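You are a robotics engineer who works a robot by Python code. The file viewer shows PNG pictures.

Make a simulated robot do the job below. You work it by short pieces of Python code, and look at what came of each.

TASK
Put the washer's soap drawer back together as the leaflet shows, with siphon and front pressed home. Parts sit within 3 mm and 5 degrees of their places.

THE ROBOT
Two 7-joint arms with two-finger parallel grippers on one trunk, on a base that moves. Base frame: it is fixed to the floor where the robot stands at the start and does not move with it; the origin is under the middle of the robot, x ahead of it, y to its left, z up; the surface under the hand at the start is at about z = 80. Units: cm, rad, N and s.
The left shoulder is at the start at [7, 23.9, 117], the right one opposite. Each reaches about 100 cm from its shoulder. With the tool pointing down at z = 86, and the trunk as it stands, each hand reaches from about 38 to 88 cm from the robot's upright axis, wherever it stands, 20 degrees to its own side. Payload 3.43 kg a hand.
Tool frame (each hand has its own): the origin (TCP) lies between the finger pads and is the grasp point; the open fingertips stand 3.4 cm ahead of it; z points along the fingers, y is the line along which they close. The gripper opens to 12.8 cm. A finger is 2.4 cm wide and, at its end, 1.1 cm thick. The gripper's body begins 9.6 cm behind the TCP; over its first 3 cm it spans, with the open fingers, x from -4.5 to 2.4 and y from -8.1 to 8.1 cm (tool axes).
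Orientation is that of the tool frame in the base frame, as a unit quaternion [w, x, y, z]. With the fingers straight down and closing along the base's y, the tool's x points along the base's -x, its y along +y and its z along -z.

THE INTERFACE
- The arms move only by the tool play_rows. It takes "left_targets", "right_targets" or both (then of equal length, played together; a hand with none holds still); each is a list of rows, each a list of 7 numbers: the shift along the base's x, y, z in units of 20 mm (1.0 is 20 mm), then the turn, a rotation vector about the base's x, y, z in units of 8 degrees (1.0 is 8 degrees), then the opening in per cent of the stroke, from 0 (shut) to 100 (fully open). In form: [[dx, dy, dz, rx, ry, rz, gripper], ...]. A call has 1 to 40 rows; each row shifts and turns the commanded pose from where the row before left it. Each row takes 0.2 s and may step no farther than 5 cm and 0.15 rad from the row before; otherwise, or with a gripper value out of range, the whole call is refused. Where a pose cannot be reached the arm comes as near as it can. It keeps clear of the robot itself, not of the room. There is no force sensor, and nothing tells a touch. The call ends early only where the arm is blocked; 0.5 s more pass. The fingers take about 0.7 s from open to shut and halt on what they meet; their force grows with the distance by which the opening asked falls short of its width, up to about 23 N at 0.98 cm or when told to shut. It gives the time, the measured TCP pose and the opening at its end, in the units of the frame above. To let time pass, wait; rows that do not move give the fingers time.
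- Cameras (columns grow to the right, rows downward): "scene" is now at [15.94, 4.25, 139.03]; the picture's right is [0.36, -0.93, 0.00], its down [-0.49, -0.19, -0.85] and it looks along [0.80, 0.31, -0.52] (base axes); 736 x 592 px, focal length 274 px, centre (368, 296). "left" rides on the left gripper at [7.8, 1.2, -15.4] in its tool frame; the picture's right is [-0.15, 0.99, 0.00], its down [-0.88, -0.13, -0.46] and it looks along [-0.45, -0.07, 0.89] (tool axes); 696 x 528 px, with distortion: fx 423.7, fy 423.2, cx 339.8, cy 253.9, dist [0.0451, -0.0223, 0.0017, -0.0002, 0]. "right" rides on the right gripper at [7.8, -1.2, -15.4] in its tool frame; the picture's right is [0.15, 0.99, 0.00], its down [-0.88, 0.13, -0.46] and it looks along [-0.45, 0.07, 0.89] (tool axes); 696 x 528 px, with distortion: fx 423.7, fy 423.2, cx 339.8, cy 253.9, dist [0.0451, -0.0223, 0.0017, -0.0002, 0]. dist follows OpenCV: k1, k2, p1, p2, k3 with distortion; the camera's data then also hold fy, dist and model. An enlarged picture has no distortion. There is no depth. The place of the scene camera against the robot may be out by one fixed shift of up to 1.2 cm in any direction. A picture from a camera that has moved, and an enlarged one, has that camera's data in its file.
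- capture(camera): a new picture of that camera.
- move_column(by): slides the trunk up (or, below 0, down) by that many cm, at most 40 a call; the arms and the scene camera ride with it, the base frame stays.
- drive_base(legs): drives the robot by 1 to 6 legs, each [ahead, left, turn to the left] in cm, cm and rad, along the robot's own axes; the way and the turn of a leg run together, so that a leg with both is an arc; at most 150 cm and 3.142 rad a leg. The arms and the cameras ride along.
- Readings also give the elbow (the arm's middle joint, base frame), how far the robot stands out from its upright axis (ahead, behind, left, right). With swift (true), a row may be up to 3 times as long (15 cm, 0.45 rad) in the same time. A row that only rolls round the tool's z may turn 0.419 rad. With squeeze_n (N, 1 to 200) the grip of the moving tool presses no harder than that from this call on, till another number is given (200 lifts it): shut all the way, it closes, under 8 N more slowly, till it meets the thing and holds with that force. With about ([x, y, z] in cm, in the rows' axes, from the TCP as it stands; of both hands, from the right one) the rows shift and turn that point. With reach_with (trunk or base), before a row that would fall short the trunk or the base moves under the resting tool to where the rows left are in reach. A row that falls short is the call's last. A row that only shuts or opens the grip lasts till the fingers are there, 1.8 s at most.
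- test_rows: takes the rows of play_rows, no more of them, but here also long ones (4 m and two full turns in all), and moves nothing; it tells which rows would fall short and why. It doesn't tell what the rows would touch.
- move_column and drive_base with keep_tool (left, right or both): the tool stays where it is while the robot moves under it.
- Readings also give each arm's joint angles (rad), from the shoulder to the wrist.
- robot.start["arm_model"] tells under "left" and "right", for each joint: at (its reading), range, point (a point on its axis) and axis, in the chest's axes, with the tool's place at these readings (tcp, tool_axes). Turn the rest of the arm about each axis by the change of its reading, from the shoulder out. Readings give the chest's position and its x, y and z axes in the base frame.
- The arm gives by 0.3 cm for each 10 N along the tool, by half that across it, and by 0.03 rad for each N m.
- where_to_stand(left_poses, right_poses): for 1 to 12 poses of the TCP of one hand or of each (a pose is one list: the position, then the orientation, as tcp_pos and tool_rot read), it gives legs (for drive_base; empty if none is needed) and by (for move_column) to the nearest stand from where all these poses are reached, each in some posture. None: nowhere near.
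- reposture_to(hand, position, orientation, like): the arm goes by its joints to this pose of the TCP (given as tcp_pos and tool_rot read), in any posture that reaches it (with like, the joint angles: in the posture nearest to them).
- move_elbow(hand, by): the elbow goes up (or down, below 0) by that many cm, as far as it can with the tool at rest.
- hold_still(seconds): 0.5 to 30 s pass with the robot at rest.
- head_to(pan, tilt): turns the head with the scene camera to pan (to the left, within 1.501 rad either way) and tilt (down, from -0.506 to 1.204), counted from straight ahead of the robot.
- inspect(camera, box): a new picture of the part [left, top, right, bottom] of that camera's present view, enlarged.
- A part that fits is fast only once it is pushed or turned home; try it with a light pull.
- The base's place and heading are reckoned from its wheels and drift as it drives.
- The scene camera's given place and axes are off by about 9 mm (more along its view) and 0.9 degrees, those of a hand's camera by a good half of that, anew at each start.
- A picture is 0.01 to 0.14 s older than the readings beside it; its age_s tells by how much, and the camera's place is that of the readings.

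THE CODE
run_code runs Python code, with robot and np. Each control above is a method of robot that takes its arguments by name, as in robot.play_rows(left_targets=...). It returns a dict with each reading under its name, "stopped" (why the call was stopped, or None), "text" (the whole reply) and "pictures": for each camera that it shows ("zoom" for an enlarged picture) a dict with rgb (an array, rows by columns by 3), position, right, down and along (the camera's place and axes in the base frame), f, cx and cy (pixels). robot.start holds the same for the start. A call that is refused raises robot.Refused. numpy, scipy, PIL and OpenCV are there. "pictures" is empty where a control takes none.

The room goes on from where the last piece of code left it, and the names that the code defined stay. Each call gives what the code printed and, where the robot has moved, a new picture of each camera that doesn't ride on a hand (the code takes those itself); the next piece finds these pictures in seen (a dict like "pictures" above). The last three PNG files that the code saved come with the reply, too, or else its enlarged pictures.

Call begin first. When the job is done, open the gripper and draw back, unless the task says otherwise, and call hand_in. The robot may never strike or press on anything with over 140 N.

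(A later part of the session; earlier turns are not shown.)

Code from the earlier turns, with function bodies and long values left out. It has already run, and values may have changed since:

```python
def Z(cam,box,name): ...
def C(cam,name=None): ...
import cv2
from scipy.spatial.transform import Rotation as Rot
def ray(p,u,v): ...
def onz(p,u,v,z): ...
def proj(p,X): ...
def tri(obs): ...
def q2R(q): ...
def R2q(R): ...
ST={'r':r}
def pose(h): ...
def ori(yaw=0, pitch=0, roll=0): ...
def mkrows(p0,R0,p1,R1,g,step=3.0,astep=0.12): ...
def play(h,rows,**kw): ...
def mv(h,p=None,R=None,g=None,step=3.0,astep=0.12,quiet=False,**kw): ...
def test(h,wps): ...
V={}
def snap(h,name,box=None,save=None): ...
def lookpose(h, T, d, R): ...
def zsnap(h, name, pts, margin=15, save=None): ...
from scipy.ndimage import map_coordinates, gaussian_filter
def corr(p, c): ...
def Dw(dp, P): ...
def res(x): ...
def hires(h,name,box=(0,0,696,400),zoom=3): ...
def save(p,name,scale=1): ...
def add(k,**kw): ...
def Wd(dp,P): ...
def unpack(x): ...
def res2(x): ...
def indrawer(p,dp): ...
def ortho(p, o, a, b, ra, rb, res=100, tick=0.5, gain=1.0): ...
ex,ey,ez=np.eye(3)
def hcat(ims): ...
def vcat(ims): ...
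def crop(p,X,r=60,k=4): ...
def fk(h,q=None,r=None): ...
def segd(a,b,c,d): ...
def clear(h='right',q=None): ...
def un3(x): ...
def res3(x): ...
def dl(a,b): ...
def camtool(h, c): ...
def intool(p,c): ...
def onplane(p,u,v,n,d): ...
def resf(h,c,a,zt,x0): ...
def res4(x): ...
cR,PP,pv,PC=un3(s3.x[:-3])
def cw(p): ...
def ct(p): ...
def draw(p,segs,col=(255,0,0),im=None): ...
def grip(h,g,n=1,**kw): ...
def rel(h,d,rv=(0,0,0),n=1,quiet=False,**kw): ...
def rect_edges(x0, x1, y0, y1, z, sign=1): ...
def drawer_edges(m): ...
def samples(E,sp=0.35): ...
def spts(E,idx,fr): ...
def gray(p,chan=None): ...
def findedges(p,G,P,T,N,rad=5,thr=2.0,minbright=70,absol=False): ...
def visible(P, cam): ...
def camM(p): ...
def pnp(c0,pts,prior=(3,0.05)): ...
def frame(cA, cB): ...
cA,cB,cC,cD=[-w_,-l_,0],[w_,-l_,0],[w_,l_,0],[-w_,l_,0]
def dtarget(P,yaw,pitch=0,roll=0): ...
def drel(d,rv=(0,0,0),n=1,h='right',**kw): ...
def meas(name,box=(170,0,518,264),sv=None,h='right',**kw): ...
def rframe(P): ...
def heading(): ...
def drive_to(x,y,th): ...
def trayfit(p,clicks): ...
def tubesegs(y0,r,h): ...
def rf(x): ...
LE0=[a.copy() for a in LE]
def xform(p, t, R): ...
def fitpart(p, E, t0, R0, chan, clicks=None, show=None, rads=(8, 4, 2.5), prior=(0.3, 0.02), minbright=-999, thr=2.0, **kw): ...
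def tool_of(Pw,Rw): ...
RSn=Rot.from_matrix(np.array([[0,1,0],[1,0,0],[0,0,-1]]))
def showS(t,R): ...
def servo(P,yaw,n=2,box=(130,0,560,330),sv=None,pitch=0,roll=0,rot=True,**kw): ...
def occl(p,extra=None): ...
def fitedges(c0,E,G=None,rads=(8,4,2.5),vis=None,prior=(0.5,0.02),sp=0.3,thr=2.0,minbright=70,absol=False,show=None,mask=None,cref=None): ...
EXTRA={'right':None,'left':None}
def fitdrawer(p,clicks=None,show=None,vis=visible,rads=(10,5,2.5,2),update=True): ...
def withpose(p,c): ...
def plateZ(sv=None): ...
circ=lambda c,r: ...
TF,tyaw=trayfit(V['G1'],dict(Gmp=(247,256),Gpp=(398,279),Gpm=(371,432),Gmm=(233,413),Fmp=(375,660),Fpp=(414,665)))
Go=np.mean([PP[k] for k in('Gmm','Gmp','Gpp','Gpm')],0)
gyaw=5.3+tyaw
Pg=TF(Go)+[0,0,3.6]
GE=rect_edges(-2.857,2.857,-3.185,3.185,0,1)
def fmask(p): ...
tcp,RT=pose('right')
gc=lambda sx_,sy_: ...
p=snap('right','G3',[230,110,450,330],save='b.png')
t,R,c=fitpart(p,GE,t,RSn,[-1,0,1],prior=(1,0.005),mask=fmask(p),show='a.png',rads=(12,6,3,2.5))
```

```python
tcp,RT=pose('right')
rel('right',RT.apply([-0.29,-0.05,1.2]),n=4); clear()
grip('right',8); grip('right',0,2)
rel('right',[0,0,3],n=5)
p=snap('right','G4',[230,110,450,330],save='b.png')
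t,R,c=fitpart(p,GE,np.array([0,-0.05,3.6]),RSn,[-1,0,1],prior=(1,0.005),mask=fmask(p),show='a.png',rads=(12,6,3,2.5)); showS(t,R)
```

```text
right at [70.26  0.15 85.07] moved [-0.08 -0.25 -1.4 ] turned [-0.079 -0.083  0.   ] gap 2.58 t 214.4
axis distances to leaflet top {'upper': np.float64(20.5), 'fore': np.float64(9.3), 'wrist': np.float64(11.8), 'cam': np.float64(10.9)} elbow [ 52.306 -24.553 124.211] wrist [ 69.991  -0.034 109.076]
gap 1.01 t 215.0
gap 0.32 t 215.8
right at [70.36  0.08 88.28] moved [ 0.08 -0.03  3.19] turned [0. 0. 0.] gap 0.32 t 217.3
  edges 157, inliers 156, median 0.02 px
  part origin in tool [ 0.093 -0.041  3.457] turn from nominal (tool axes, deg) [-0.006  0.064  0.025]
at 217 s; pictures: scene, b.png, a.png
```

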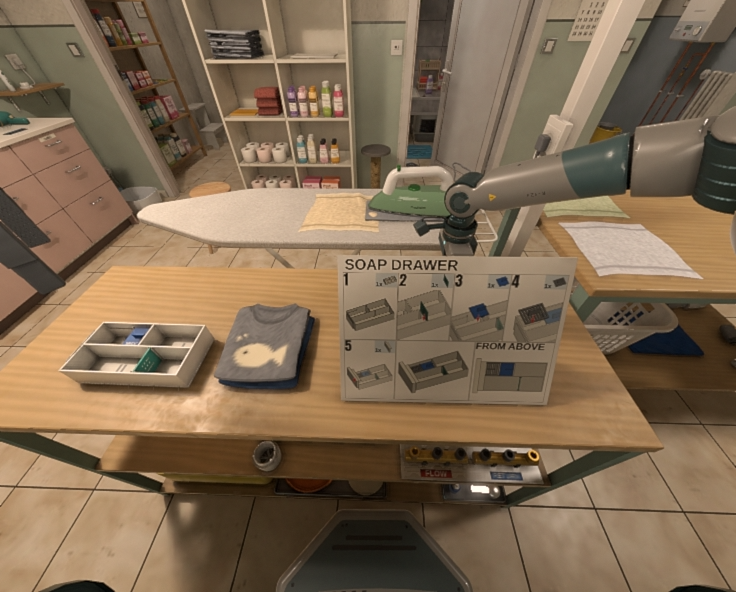

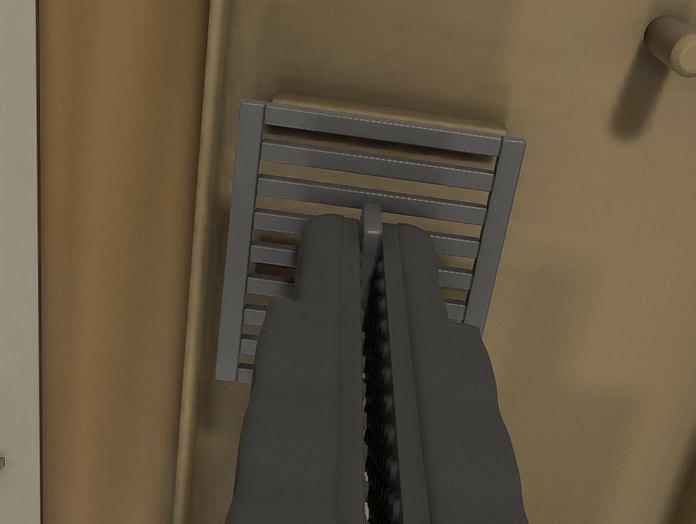

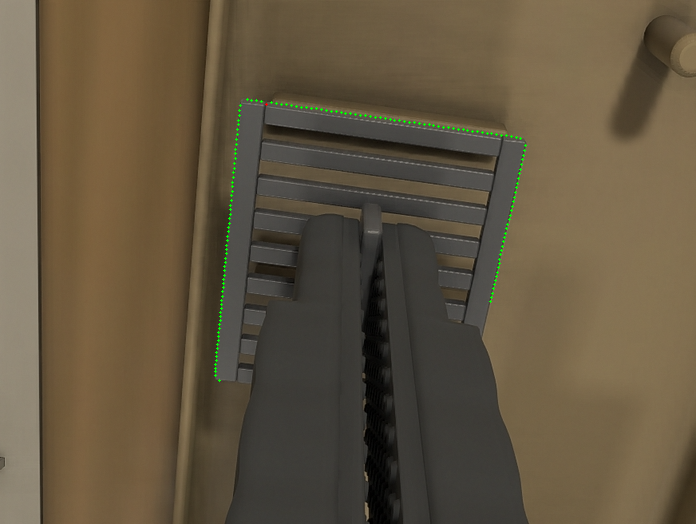

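```python
tG=t.copy()
mv('right',[70.4,0.1,118],ori(-86)); clear()
mv('right',rframe([52,-10,118]),ori(-86))
drive_to(-4.4,71.5,0.08)
mv('right',*dtarget([3.24,8.9,12],-90))
p=hires('right','G5',(130,0,560,380),2); save(p,'a.png')
```

```text
right at [ 70.52   0.17 118.2 ] err [0.12 0.07 0.2 ] rot err [-0.168  0.156 -0.112] gap 0.32 t 219.9
axis distances to leaflet top {'upper': np.float64(35.2), 'fore': np.float64(34.3), 'wrist': np.float64(16.8), 'cam': np.float64(29.3)} elbow [ 46.333 -24.134 139.602] wrist [ 70.06   -0.159 141.901]
right at [ 55.42   6.47 117.8 ] err [-0.231 -0.121 -0.2  ] rot err [ 0.168 -0.156  0.458] gap 0.32 t 221.8
base [-4.67, 72.12, 0.079] None
right at [49.84 77.8  97.57] err [ 0.134 -0.167  0.139] rot err [-0.079 -0.083 -0.044] gap 0.32 t 228.0
at 228 s; pictures: scene, a.png
```

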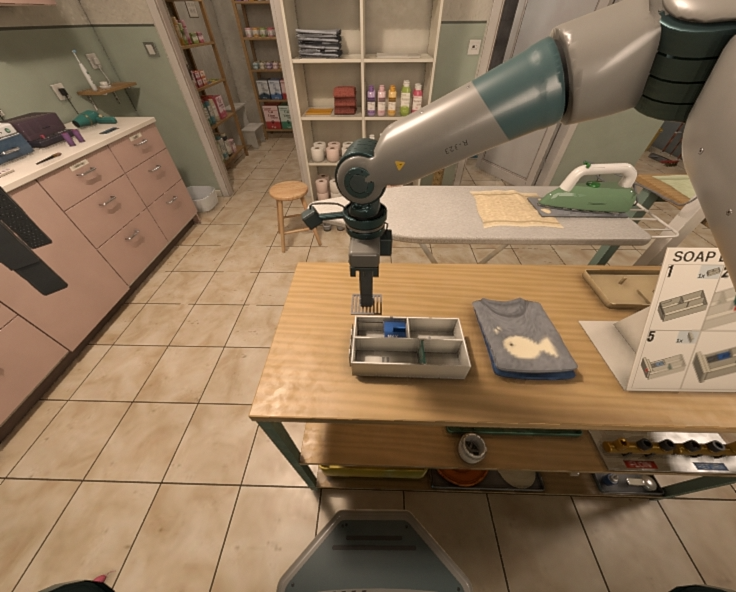

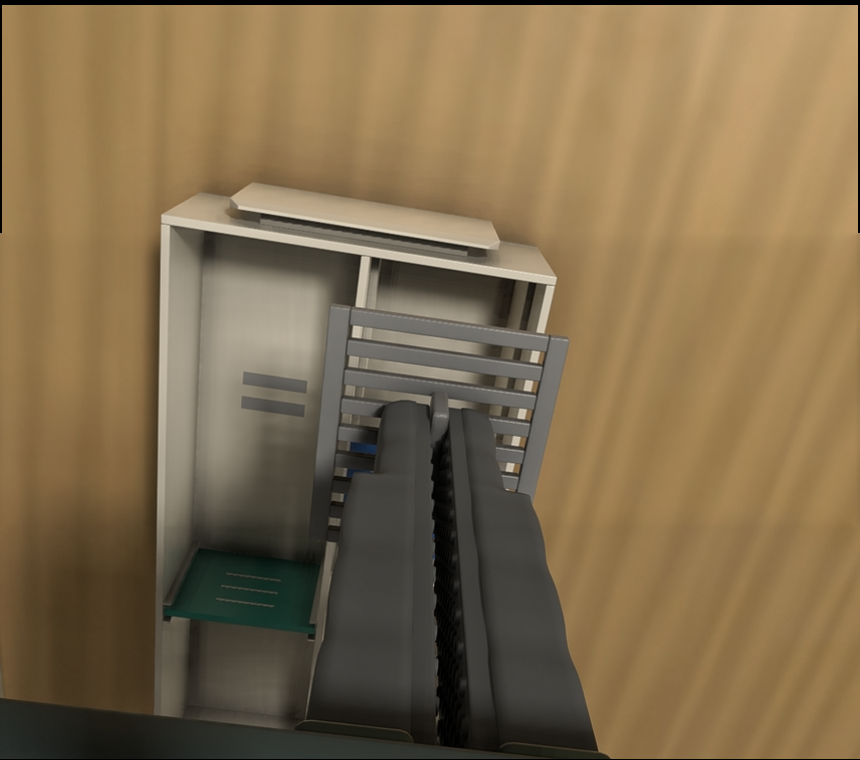

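```python
EXTRA['right']=[[[x,y,z] for x in(-3.3,3.4) for y in(-2.95,2.95) for z in(3.5,3.9)]]
c=fitdrawer(V['G5'],[(cD,(162,216)),(cC,(557,279)),([-4.382,5.798,-5.03],(244,372)),([-1.758,4.183,-5.03],(304,417)),([0.15,12.16,0],(366,257))])
GB=(180,60,500,330)
mv('right',*dtarget([3.28,8.7,6.5],-90)); p=meas('m',box=GB)
mv('left',[42,104,104],ori(-70,-10))
mv('left',*dtarget([2.5,27,9],-90,-30))
p=meas('m',box=GB)
p=servo([3.28,8.7,4.9],-90,n=3,box=GB)
p=hires('right','G6',(170,60,470,340),3); fitdrawer(p); save(p,'a.png')
pL=hires('left','GL',(200,100,500,380),3); cl=fitdrawer(pL,update=False,rads=(20,8,4,2.5)); save(pL,'b.png')
```

```text
pnp residual 0.34
  edges 257, inliers 256, median 0.24 px
  drawer in base [47.336 68.225 85.468] yaw 2.16 tilt 0.02 0.07 | tool in drawer [ 2.66   9.434 12.108] [-89.21   -0.209  -0.119]
right at [49.99 77.03 91.87] err [-0.296 -0.012 -0.109] rot err [0.242 0.086 0.031] gap 0.32 t 229.0
  edges 202, inliers 198, median 0.24 px
  drawer in base [47.489 68.301 85.47 ] yaw 2.19 tilt 0.00 -0.01 | tool in drawer [2.937 8.732 6.422] [-90.045  -0.04    0.2  ]
left at [ 42.   103.99 104.06] err [ 0.   -0.01  0.06] rot err [ 0.115 -0.026  0.04 ] gap 12.79 t 231.6
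left at [48.93 95.29 94.29] err [-0.025 -0.086 -0.178] rot err [-0.258  0.17   0.027] gap 12.79 t 233.3
  edges 199, inliers 199, median 0.25 px
  drawer in base [47.448 68.293 85.54 ] yaw 2.22 tilt -0.00 0.00 | tool in drawer [2.989 8.749 6.35 ] [-90.05   -0.046   0.188]
  edges 140, inliers 139, median 0.23 px
  drawer in base [47.42  68.233 85.384] yaw 2.09 tilt -0.09 0.08 | tool in drawer [3.295 8.729 5.047] [-90.095   0.06    0.2  ]
  edges 146, inliers 145, median 0.01 px
  drawer in base [47.425 68.242 85.42 ] yaw 2.09 tilt -0.16 0.19 | tool in drawer [3.296 8.73  4.991] [-90.092   0.138   0.096]
  edges 473, inliers 435, median 0.26 px
  drawer in base [47.511 68.209 85.9  ] yaw 2.26 tilt -0.14 -0.25 | tool in drawer [ 2.553 26.627  8.514] [-89.876   0.063 -30.172]
at 234 s; pictures: scene, a.png, b.png
```

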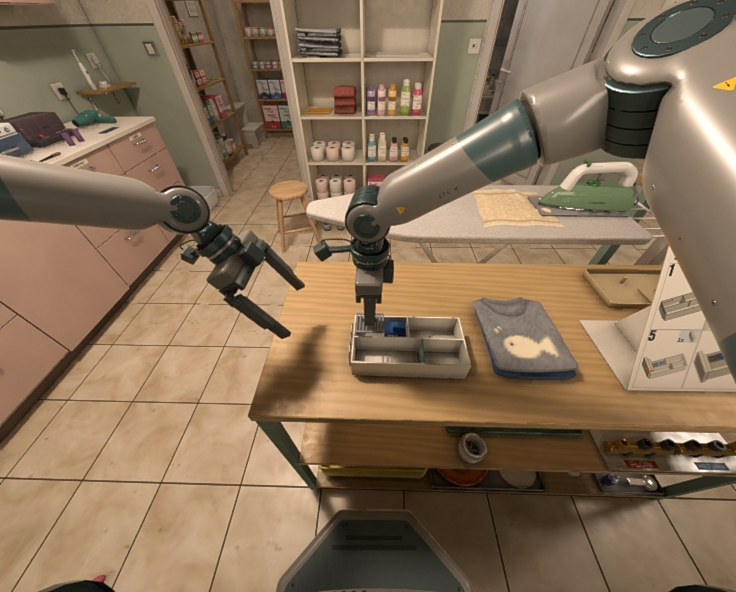

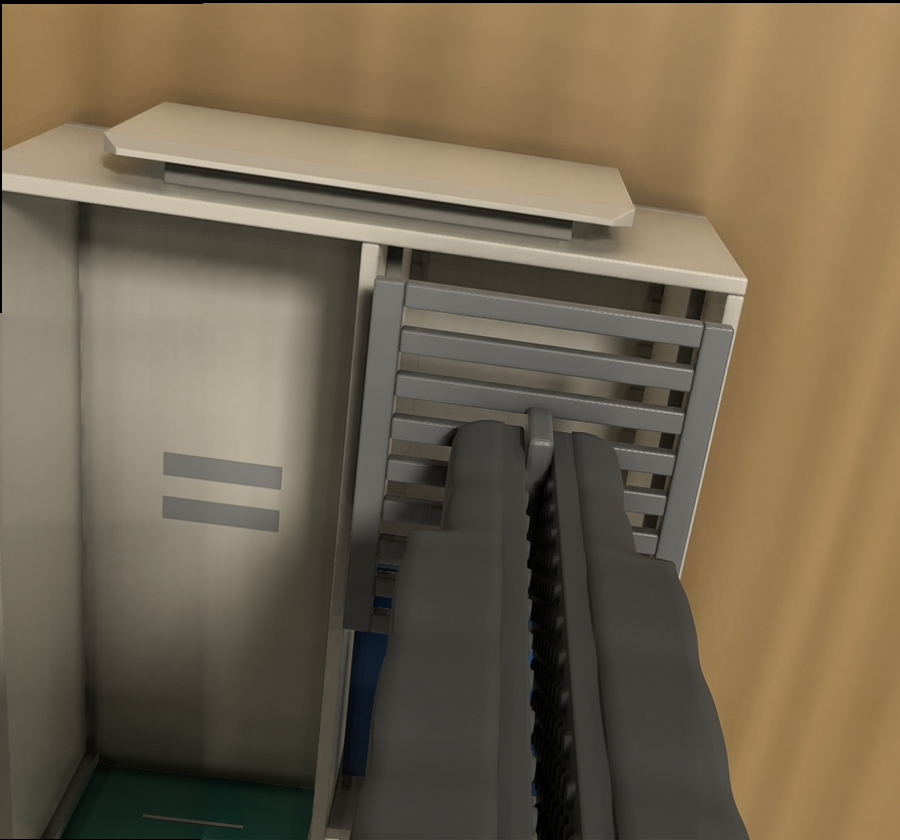

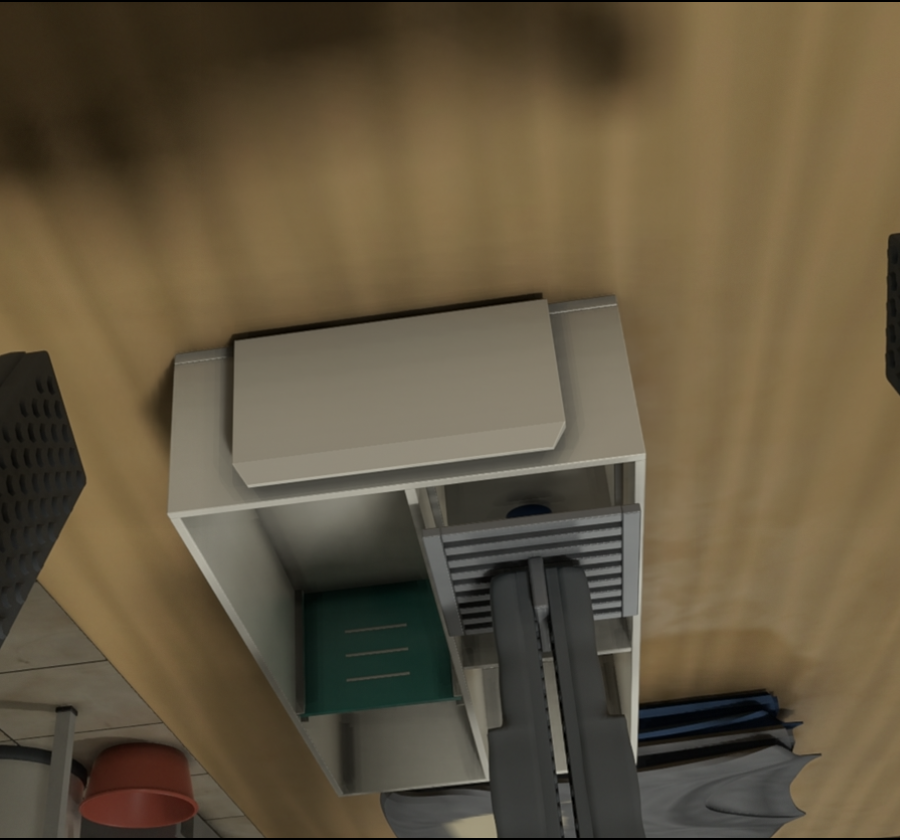

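```python
cr=V['G6']['dc']
for a,b in [((423,538),(375,281)),((640,511),(734,329)),((449,636),(343,628))]: print(tri([(cl,*a),(cr,*b)]))
zl=withpose(robot.inspect(camera='left',box=[325,240,435,325])['pictures']['zoom'],cl); save(zl,'a.png')
zr=withpose(robot.inspect(camera='right',box=[275,120,430,280])['pictures']['zoom'],cr); save(zr,'b.png')
```

```text
(array([ 0.401, 11.894,  1.42 ]), [0.003, 0.003])
(array([ 6.118, 11.93 ,  1.422]), [0.009, 0.009])
(array([0.384, 5.595, 1.391]), [0.015, 0.015])
at 234 s; pictures: a.png, b.png
```

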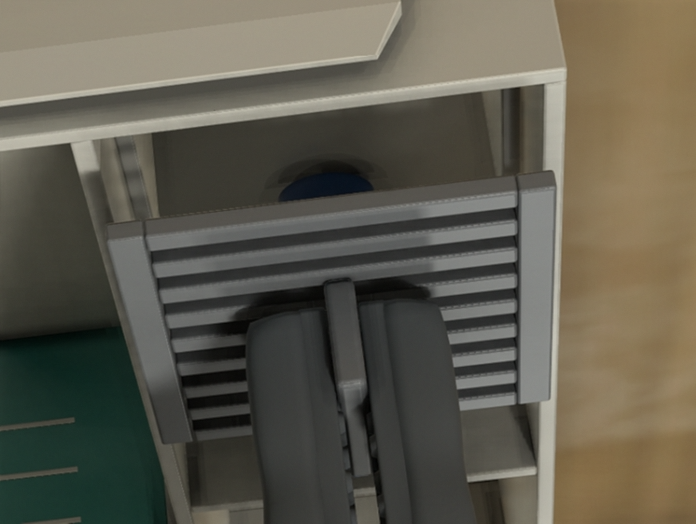

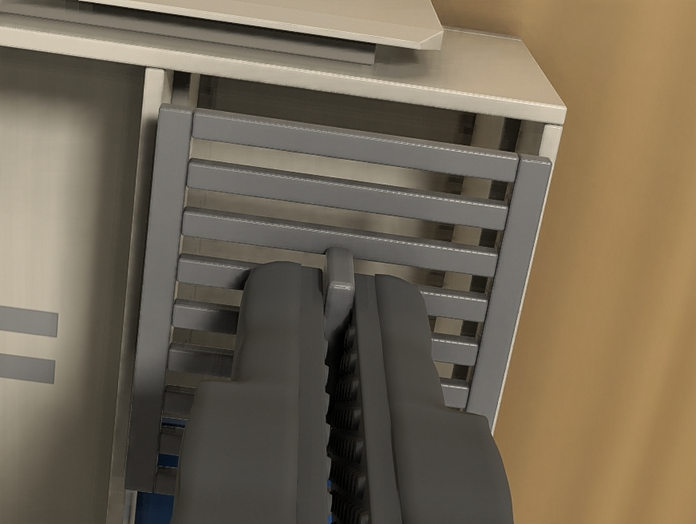

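```python
p=meas('m',box=GB)
p=servo([3.28,8.8,4.2],-90,n=3,box=GB,rot=False)
p=servo([3.28,8.8,4.1],-90,n=1,box=GB,rot=False)
p=servo([3.28,8.8,3.25],-90,n=4,box=GB,rot=False)
p=servo([3.28,8.91,3.15],-90,n=2,box=GB,rot=False)
def views2():
    zl=withpose(robot.inspect(camera='left',box=[325,225,435,310])['pictures']['zoom'],cl); save(zl,'a.png')
    zr=withpose(robot.inspect(camera='right',box=[275,120,430,280])['pictures']['zoom'],V['m']['dc']); save(zr,'b.png'); return zl,zr
zl,zr=views2()
```

```text
edges 148, inliers 147, median 0.21 px
  drawer in base [47.413 68.23  85.375] yaw 2.09 tilt -0.10 0.06 | tool in drawer [3.302 8.731 5.059] [-90.093   0.074   0.221]
  edges 117, inliers 117, median 0.04 px
  drawer in base [47.353 68.257 85.391] yaw 2.15 tilt -0.03 0.09 | tool in drawer [3.237 8.793 4.266] [-90.141   0.094   0.156]
  edges 113, inliers 113, median 0.04 px
  drawer in base [47.432 68.361 85.419] yaw 2.25 tilt -0.04 0.05 | tool in drawer [3.225 8.868 3.996] [-90.123   0.101   0.092]
  edges 140, inliers 140, median 0.03 px
  drawer in base [47.399 68.279 85.306] yaw 2.20 tilt -0.05 0.06 | tool in drawer [3.321 8.635 3.142] [-90.064   0.031   0.145]
  edges 118, inliers 118, median 0.02 px
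  drawer in base [47.39  68.258 85.498] yaw 2.15 tilt -0.06 -0.01 | tool in drawer [3.235 8.875 3.17 ] [-90.055   0.054   0.127]
at 238 s; pictures: scene, a.png, b.png
```

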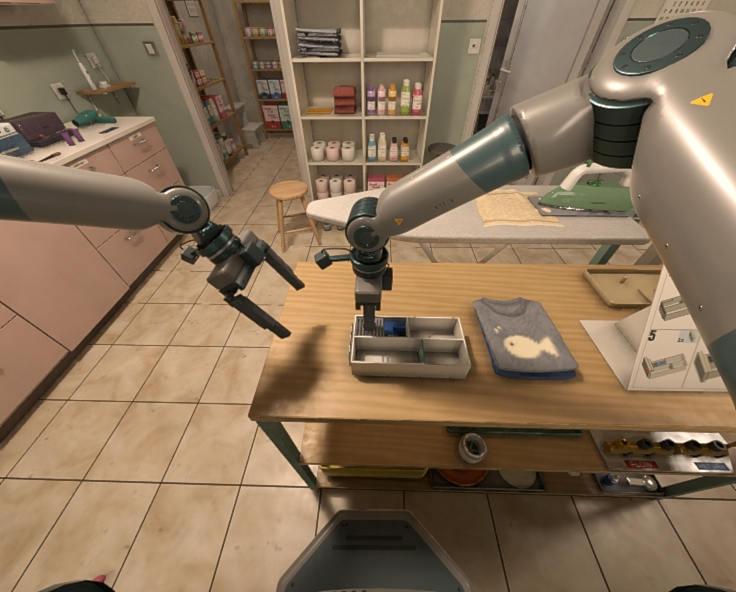

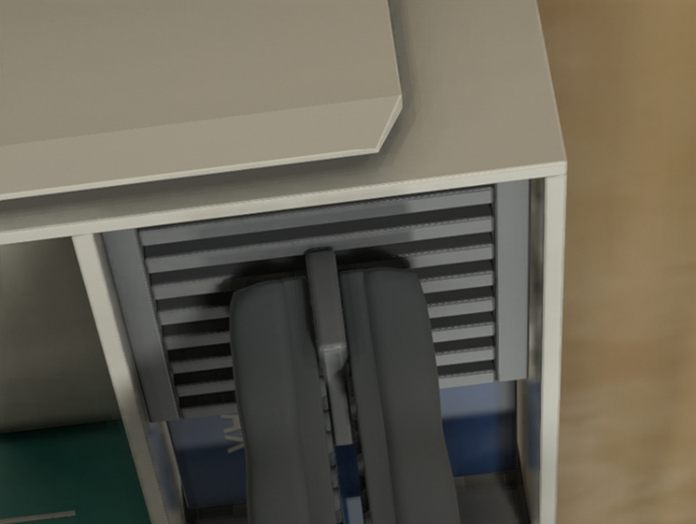

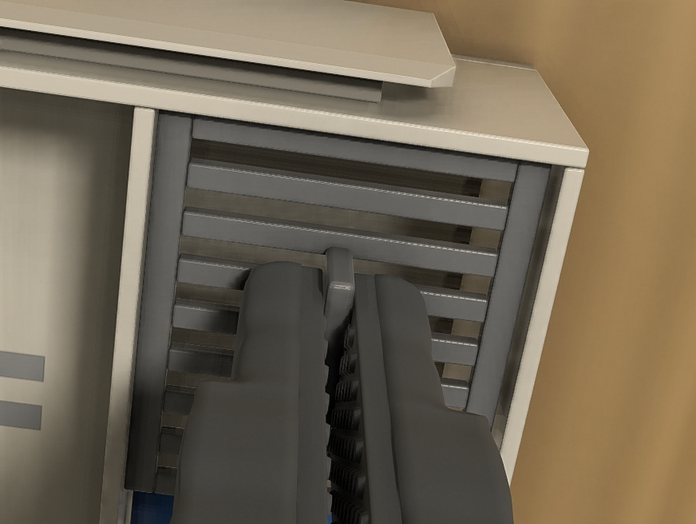

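```python
p=servo([3.27,8.96,2.95],-90,n=2,box=GB,rot=False)
p=servo([3.27,8.93,2.45],-90,n=3,box=GB,rot=False)
zl,zr=views2()
```

```text
edges 117, inliers 117, median 0.20 px
  drawer in base [47.456 68.308 85.42 ] yaw 2.12 tilt -0.04 0.12 | tool in drawer [3.263 8.947 3.03 ] [-90.003   0.092   0.129]
  edges 125, inliers 125, median 0.03 px
  drawer in base [47.328 68.478 85.511] yaw 2.12 tilt -0.06 0.08 | tool in drawer [3.231 8.933 2.421] [-90.084   0.064   0.123]
at 240 s; pictures: scene, a.png, b.png
```

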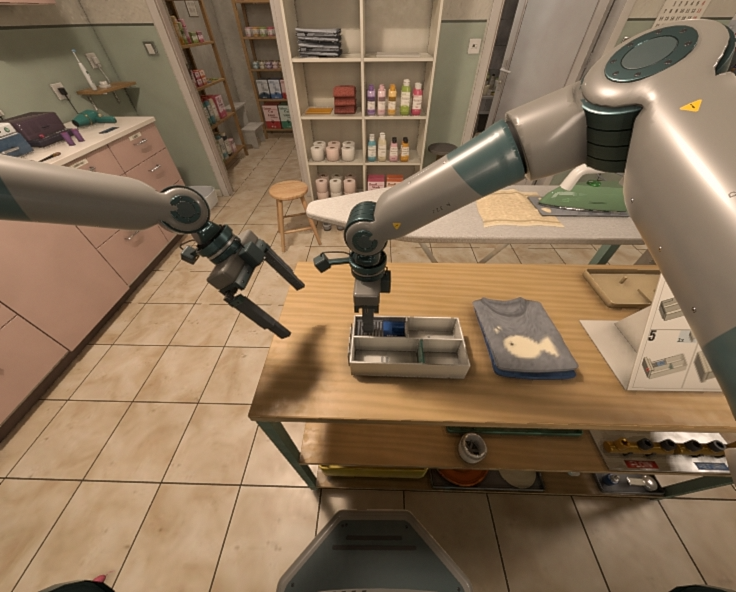

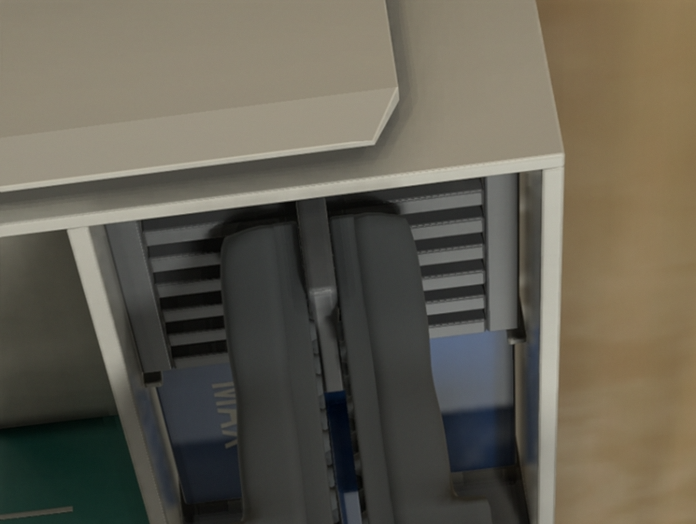

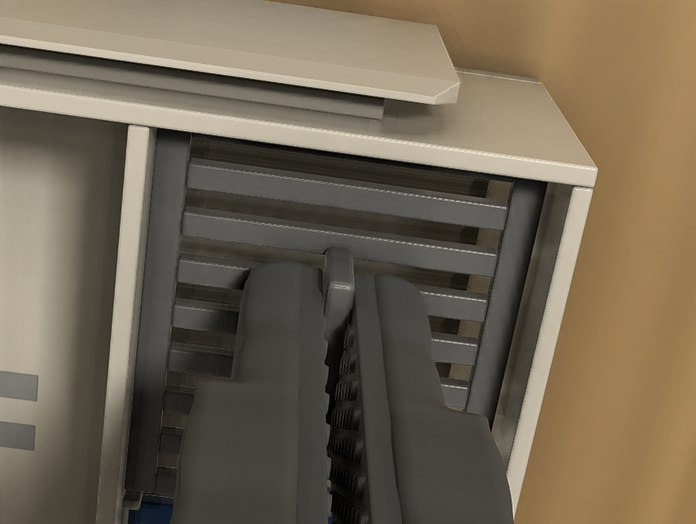

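```python
p=servo([3.27,8.90,1.95],-90,n=3,box=GB,rot=False)
grip('right',10,2)
drel([0,0,7],n=5)
EXTRA['right']=None
grip('right',100)
mv('left',[42,104,104],ori(-70,-10))
mv('right',*dtarget([3.2,3,8],-90))
p=hires('right','G7',(150,0,520,330),3); fitdrawer(p); save(p,'a.png')
mv('right',*dtarget([1,7,8],-180))
p=hires('right','G8',(150,0,560,280),3); fitdrawer(p); save(p,'b.png')
```

```text
edges 145, inliers 144, median 0.21 px
  drawer in base [47.397 68.446 85.372] yaw 2.30 tilt -0.04 -0.06 | tool in drawer [3.318 8.864 2.017] [-90.09    0.054  -0.134]
gap 1.31 t 241.6
right at [50.39 77.52 94.55] moved [-0.07  0.15  7.19] turned [0. 0. 0.] gap 1.31 t 243.2
gap 12.82 t 244.1
left at [ 41.98 104.01 104.01] err [-0.02  0.01  0.01] rot err [ 0.032  0.02  -0.22 ] gap 12.79 t 245.9
right at [50.29 71.55 93.25] err [-0.184 -0.022 -0.115] rot err [ 0.321  0.169 -0.189] gap 12.82 t 247.2
  edges 449, inliers 438, median 0.24 px
  drawer in base [47.454 68.452 85.408] yaw 2.27 tilt -0.06 -0.02 | tool in drawer [2.958 3.046 7.828] [-90.063   0.258   0.346]
right at [48.21 75.48 93.39] err [ 0.034 -0.006 -0.02 ] rot err [-0.231  0.11   0.139] gap 12.82 t 250.7
  edges 340, inliers 334, median 0.24 px
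  drawer in base [47.383 68.471 85.388] yaw 2.26 tilt -0.19 -0.04 | tool in drawer [0.985 7.013 7.913] [-179.809    0.386   -0.181]
at 251 s; pictures: scene, a.png, b.png
```

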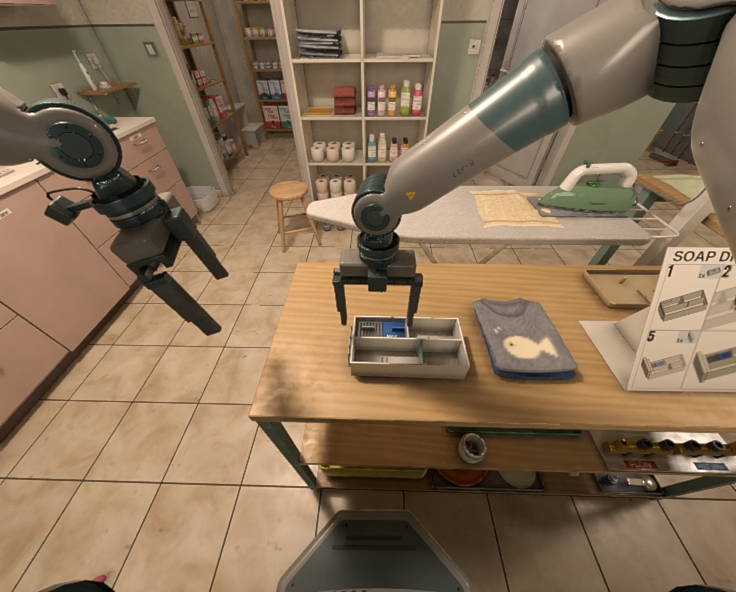

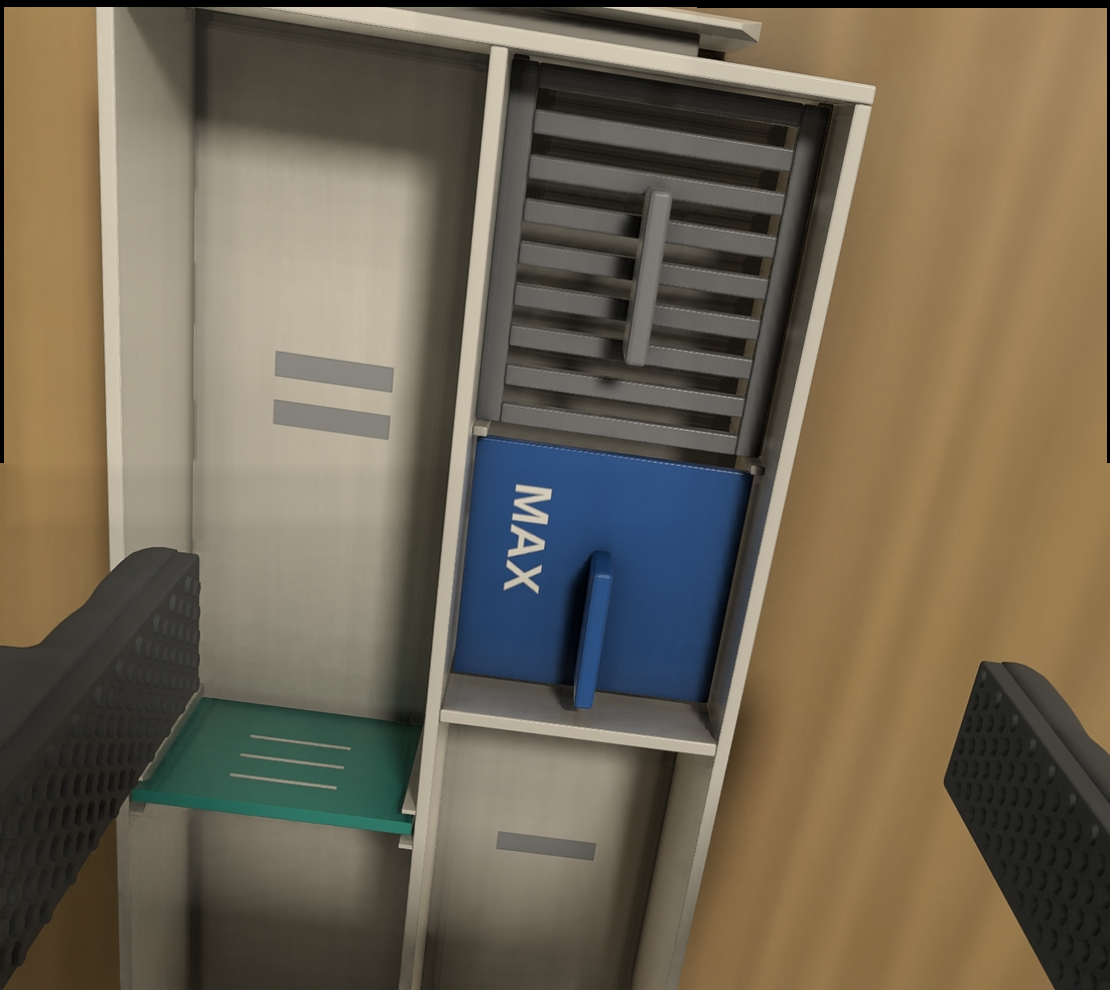

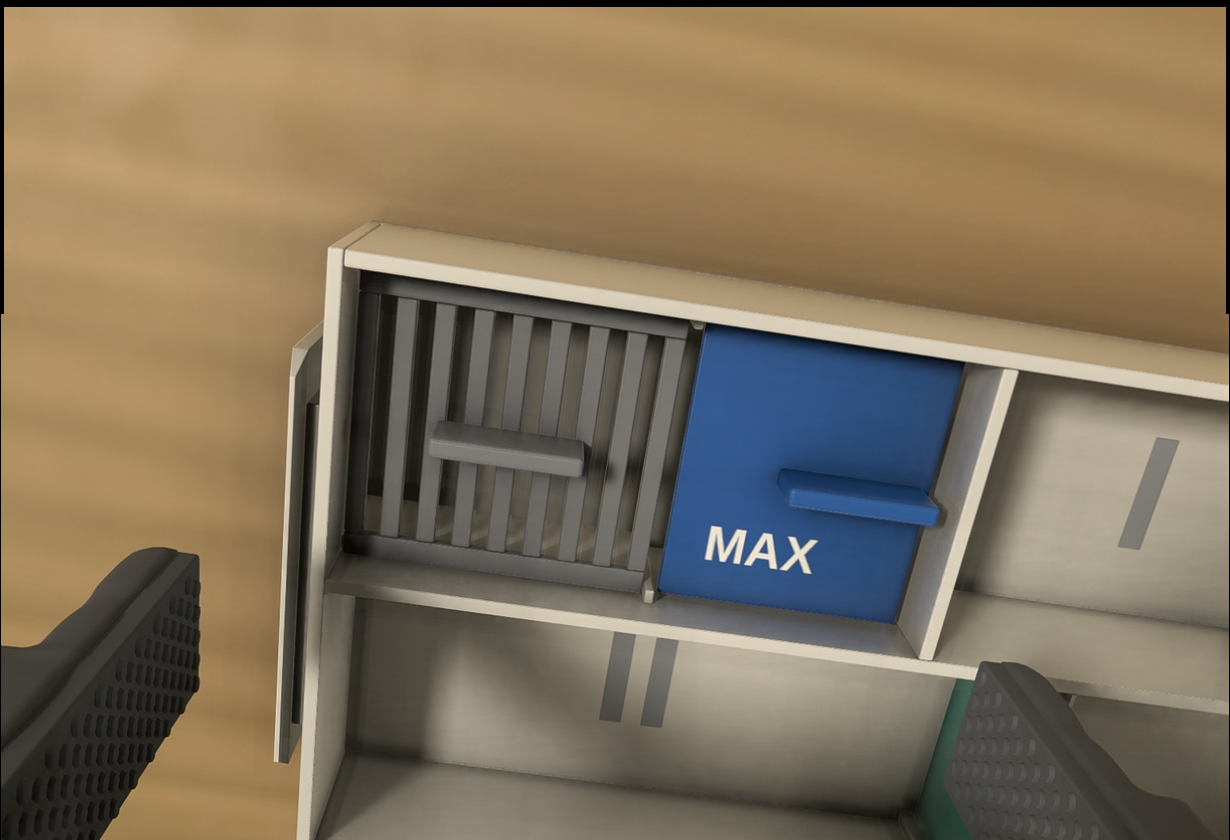

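```python
c7,c8=V['G7']['dc'],V['G8']['dc']
for n_,a,b in [('grid tab rear',(634,363),(584,468)),('grid tab front',(661,194),(431,450)),('siphon tab front',(603,575),(789,497)),('siphon tab rear',(583,708),(938,519)),('grid corner',(476,417),(641,592)),('siphon rear corner',(452,672),(895,623))]:
    print(n_,tri([(c7,*a),(c8,*b)]))
mv('left',rframe([44,46,116]),ori(-40))
mv('right',rframe([50,0,104]),ori(-175))
mv('right',rframe([52,-16,118]),ori(-86))
drive_to(2.0,3,0.07)
mv('right',[77,-16,116],ori(-86)); clear()
mv('right',[77,-18,102],ori(-86)); clear()
p=hires('right','F1',(150,0,560,380),2); save(p,'a.png')
```

```text
grid tab rear (array([ 3.184,  7.385, -0.18 ]), [0.028, 0.028])
grid tab front (array([ 3.174, 10.296,  0.098]), [0.014, 0.014])
siphon tab front (array([3.233, 3.363, 0.023]), [0.01, 0.01])
siphon tab rear (array([3.246, 0.443, 0.074]), [0.016, 0.016])
grid corner (array([ 0.328,  5.69 , -1.664]), [0.01, 0.01])
siphon rear corner (array([ 0.393,  0.099, -1.729]), [0.0, 0.0])
left at [ 35.39 121.62 116.17] err [-0.173  0.171  0.17 ] rot err [ 0.176 -0.186  0.269] gap 12.79 t 253.1
right at [ 45.36  75.8  104.04] err [ 0.186 -0.256  0.04 ] rot err [-0.005  0.114  0.044] gap 12.82 t 254.5
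right at [ 48.31  60.43 117.99] err [-0.121  0.156 -0.01 ] rot err [ 0.235  0.251 -0.028] gap 12.82 t 257.8
base [0.83, 4.13, 0.036] None
right at [ 76.96 -16.18 116.17] err [-0.04 -0.18  0.17] rot err [ 0.312  0.335 -0.112] gap 12.82 t 264.1
axis distances to leaflet top {'upper': np.float64(32.7), 'fore': np.float64(30.6), 'wrist': np.float64(19.7), 'cam': np.float64(30.0)} elbow [ 46.738 -31.322 133.32 ] wrist [ 76.453 -16.66  140.04 ]
right at [ 76.98 -17.96 101.98] err [-0.02  0.04 -0.02] rot err [ 0.011 -0.324  0.134] gap 12.82 t 265.7
axis distances to leaflet top {'upper': np.float64(29.7), 'fore': np.float64(21.9), 'wrist': np.float64(17.1), 'cam': np.float64(19.3)} elbow [ 47.392 -35.353 126.862] wrist [ 76.428 -18.061 125.88 ]
at 266 s; pictures: scene, a.png
```

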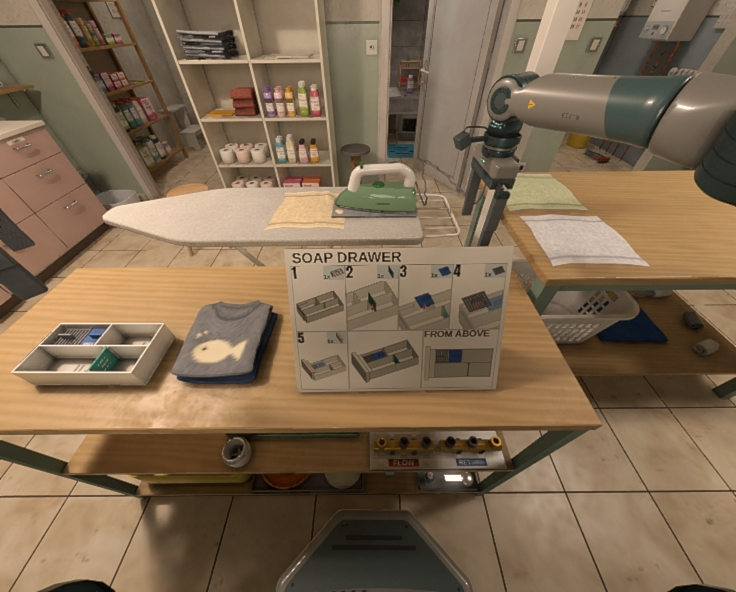

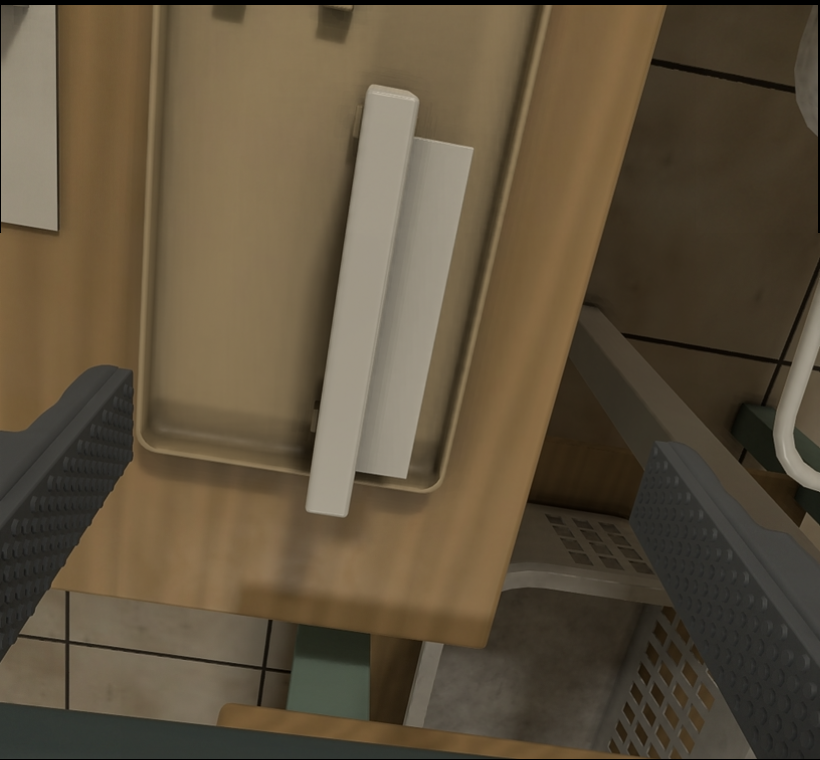

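```python
ims=[ortho(c,[0,0,-1.6],ex,ey,(0,6.6),(12.6,5),100,gain=1.6) for c in(c7,c8)]
save(hcat(ims),'a.png')
g7,g8=[im.astype(float).mean(2) for im in [ortho(c,[0,0,-1.6],ex,ey,(0,6.6),(12.6,5),100,tick=0) for c in(c7,c8)]]
# inner edges of the two side bars, and slat edges, in both views
for Y in (11.1,10.4,7.5,6.7):
    r_=int((12.6-Y)*100)
    print(Y,[ [round(float((np.argmax(abs(np.gradient(gaussian_filter(g[r_-6:r_+6].mean(0),1.5))[a:b]))+a)/100),2) for a,b in[(60,120),(530,590)]] for g in(g7,g8)])
print(c7['position'],c8['position'])
```

```text
11.1 [[0.77, 5.55], [0.77, 5.55]]
10.4 [[0.78, 5.55], [0.77, 5.55]]
7.5 [[0.79, 5.56], [0.78, 5.56]]
6.7 [[0.79, 5.56], [0.78, 5.6]]
[ 1.584 11.297 24.124] [ 9.437  8.549 24.091]
at 266 s; pictures: a.png
```

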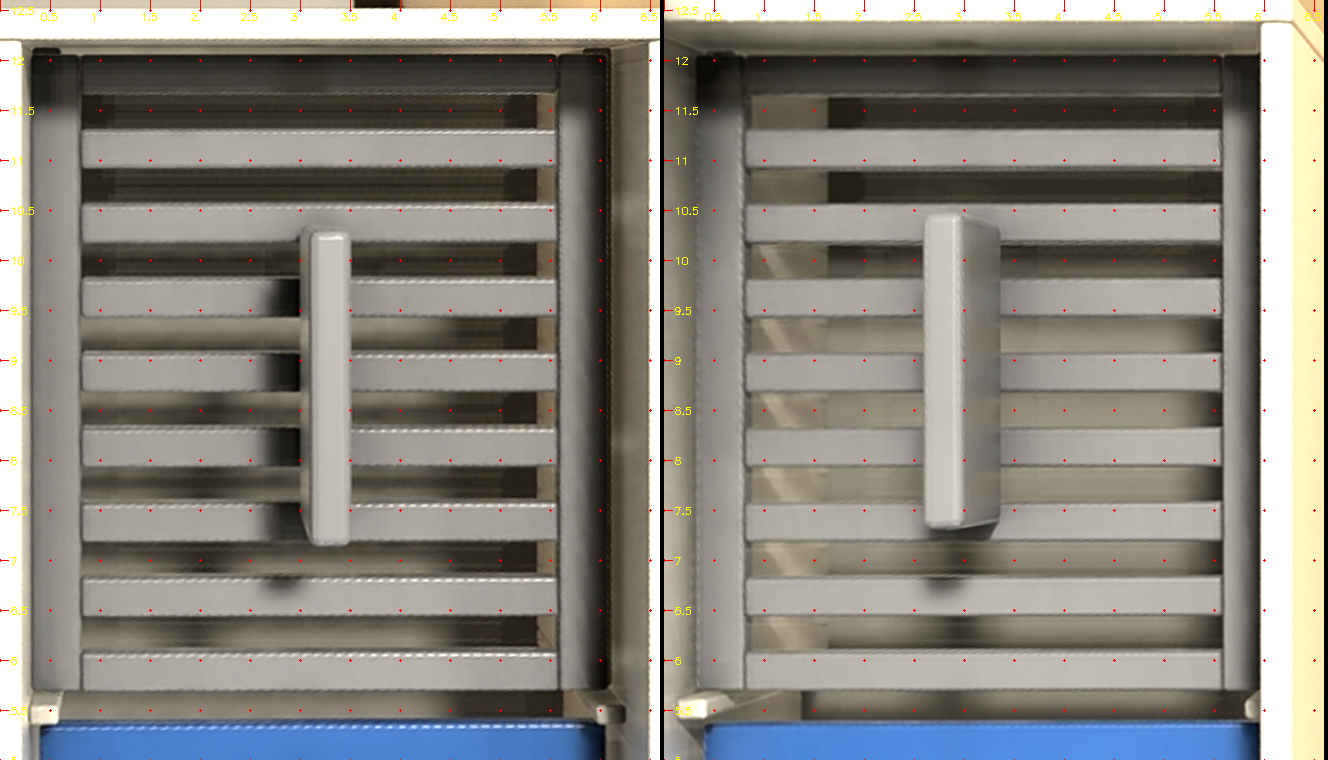

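```python
c=cw(V['F1'])
Q=np.array([onz(c,*uv,87.97) for uv in[(366,93),(418,99),(305,514),(348,517)]]); print(Q)
Lp=np.array([onz(c,*uv,86.05) for uv in[(473,148),(406,478)]]); print(Lp,np.linalg.norm(Lp[0]-Lp[1]))
Fo=Q.mean(0); d=(Q[0]+Q[1]-Q[2]-Q[3])/2; fyaw=np.degrees(np.arctan2(d[1],d[0]))-90; print(Fo,np.linalg.norm(d),fyaw,np.linalg.norm(Q[0]-Q[1]),np.linalg.norm(Q[2]-Q[3]))
TF,tyaw=trayfit(V['F1'],dict(Fmp=(368,94),Fpp=(416,100),Flp=(473,148)))
mv('right',Fo+[0,0,5.5],ori(-90+fyaw),g=35); clear()
p=hires('right','F2',(230,0,480,380),3); save(p,'a.png')
```

```text
[[ 74.727 -10.439  87.97 ]
 [ 76.394 -10.253  87.97 ]
 [ 75.455 -25.864  87.97 ]
 [ 77.173 -25.633  87.97 ]]
[[ 78.729 -11.382  86.05 ]
 [ 79.331 -24.318  86.05 ]] 12.94959241368218
[ 75.937 -18.047  87.97 ] 15.420437527608833 2.80058244015747 1.6772716246966488 1.7342171135207267
tray shift [-2.364 -3.742 -0.023] yaw -0.8803674905079473 max res 1.3204311865974319
right at [ 75.96 -17.75  93.38] err [ 0.023  0.297 -0.09 ] rot err [-0.158 -0.166 -0.046] gap 4.46 t 267.1
axis distances to leaflet top {'upper': np.float64(27.5), 'fore': np.float64(15.7), 'wrist': np.float64(16.1), 'cam': np.float64(15.3)} elbow [ 47.771 -36.446 122.591] wrist [ 75.516 -17.894 117.193]
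at 267 s; pictures: scene, a.png
```

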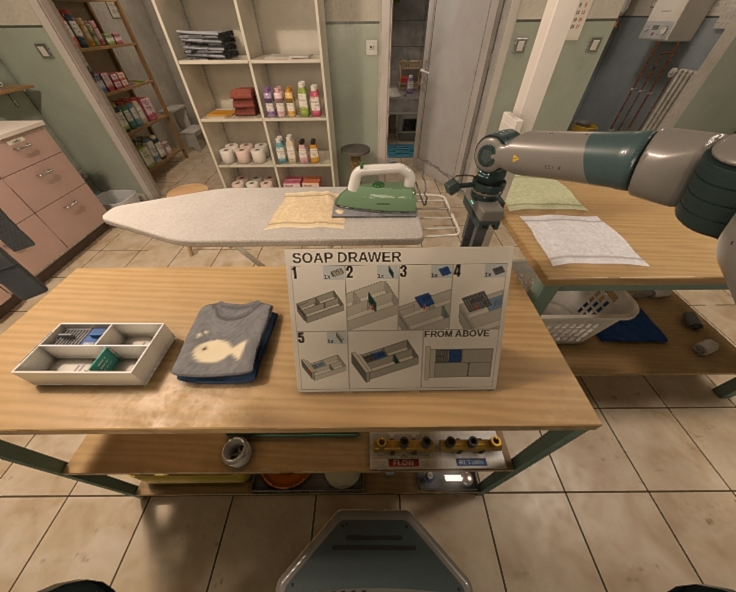

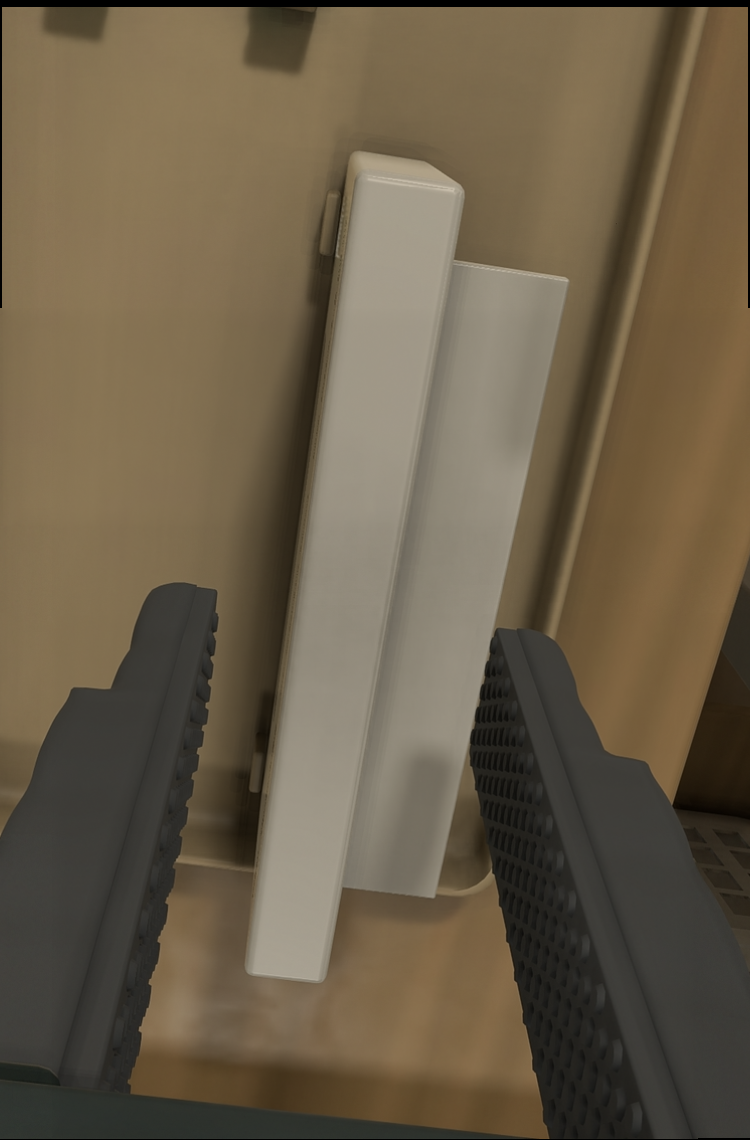

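```python
q=ct(V['F2'])
Q=np.array([onplane(q,*uv,ez,5.45) for uv in[(356,174),(465,188),(245,978),(326,983)]]); print(Q,Q.mean(0))
print([onplane(q,*uv,ez,7.35) for uv in[(568,281),(434,897)]])
print('tri',tri([(cw(V['F1']),473,148),(cw(V['F2']),568,281)]),tri([(cw(V['F1']),406,478),(cw(V['F2']),434,897)]))
tcp,RT=pose('right'); m=Q.mean(0); d=(Q[0]+Q[1]-Q[2]-Q[3]); ang=np.degrees(np.arctan2(d[1],d[0])); print(ang)
rel('right',RT.apply([m[0],m[1],2.0]),RT.apply([0,0,ang]),n=4)
rel('right',RT.apply([0,0,1.7]),n=4); clear()
p=hires('right','F3',(230,0,480,380),3); save(p,'a.png')
```

```text
[[ 7.464 -0.963  5.45 ]
 [ 7.506  0.747  5.45 ]
 [-8.073 -0.974  5.45 ]
 [-7.959  0.732  5.45 ]] [-0.265 -0.115  5.45 ]
[array([6.227, 3.   , 7.35 ]), array([-6.722,  2.959,  7.35 ])]
tri (array([ 78.893, -11.442,  84.708]), [0.011, 0.011]) (array([ 79.405, -24.663,  85.32 ]), [0.03, 0.03])
0.04745305872549532
right at [ 75.76 -18.17  91.3 ] moved [-0.2  -0.42 -2.08] turned [0. 0. 0.] gap 4.46 t 268.4
right at [ 75.93 -18.36  89.67] moved [ 0.17 -0.19 -1.63] turned [0. 0. 0.] gap 4.46 t 269.7
axis distances to leaflet top {'upper': np.float64(26.7), 'fore': np.float64(13.7), 'wrist': np.float64(16.1), 'cam': np.float64(15.0)} elbow [ 47.974 -36.561 121.057] wrist [ 75.52  -18.416 113.633]
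at 270 s; pictures: scene, a.png
```

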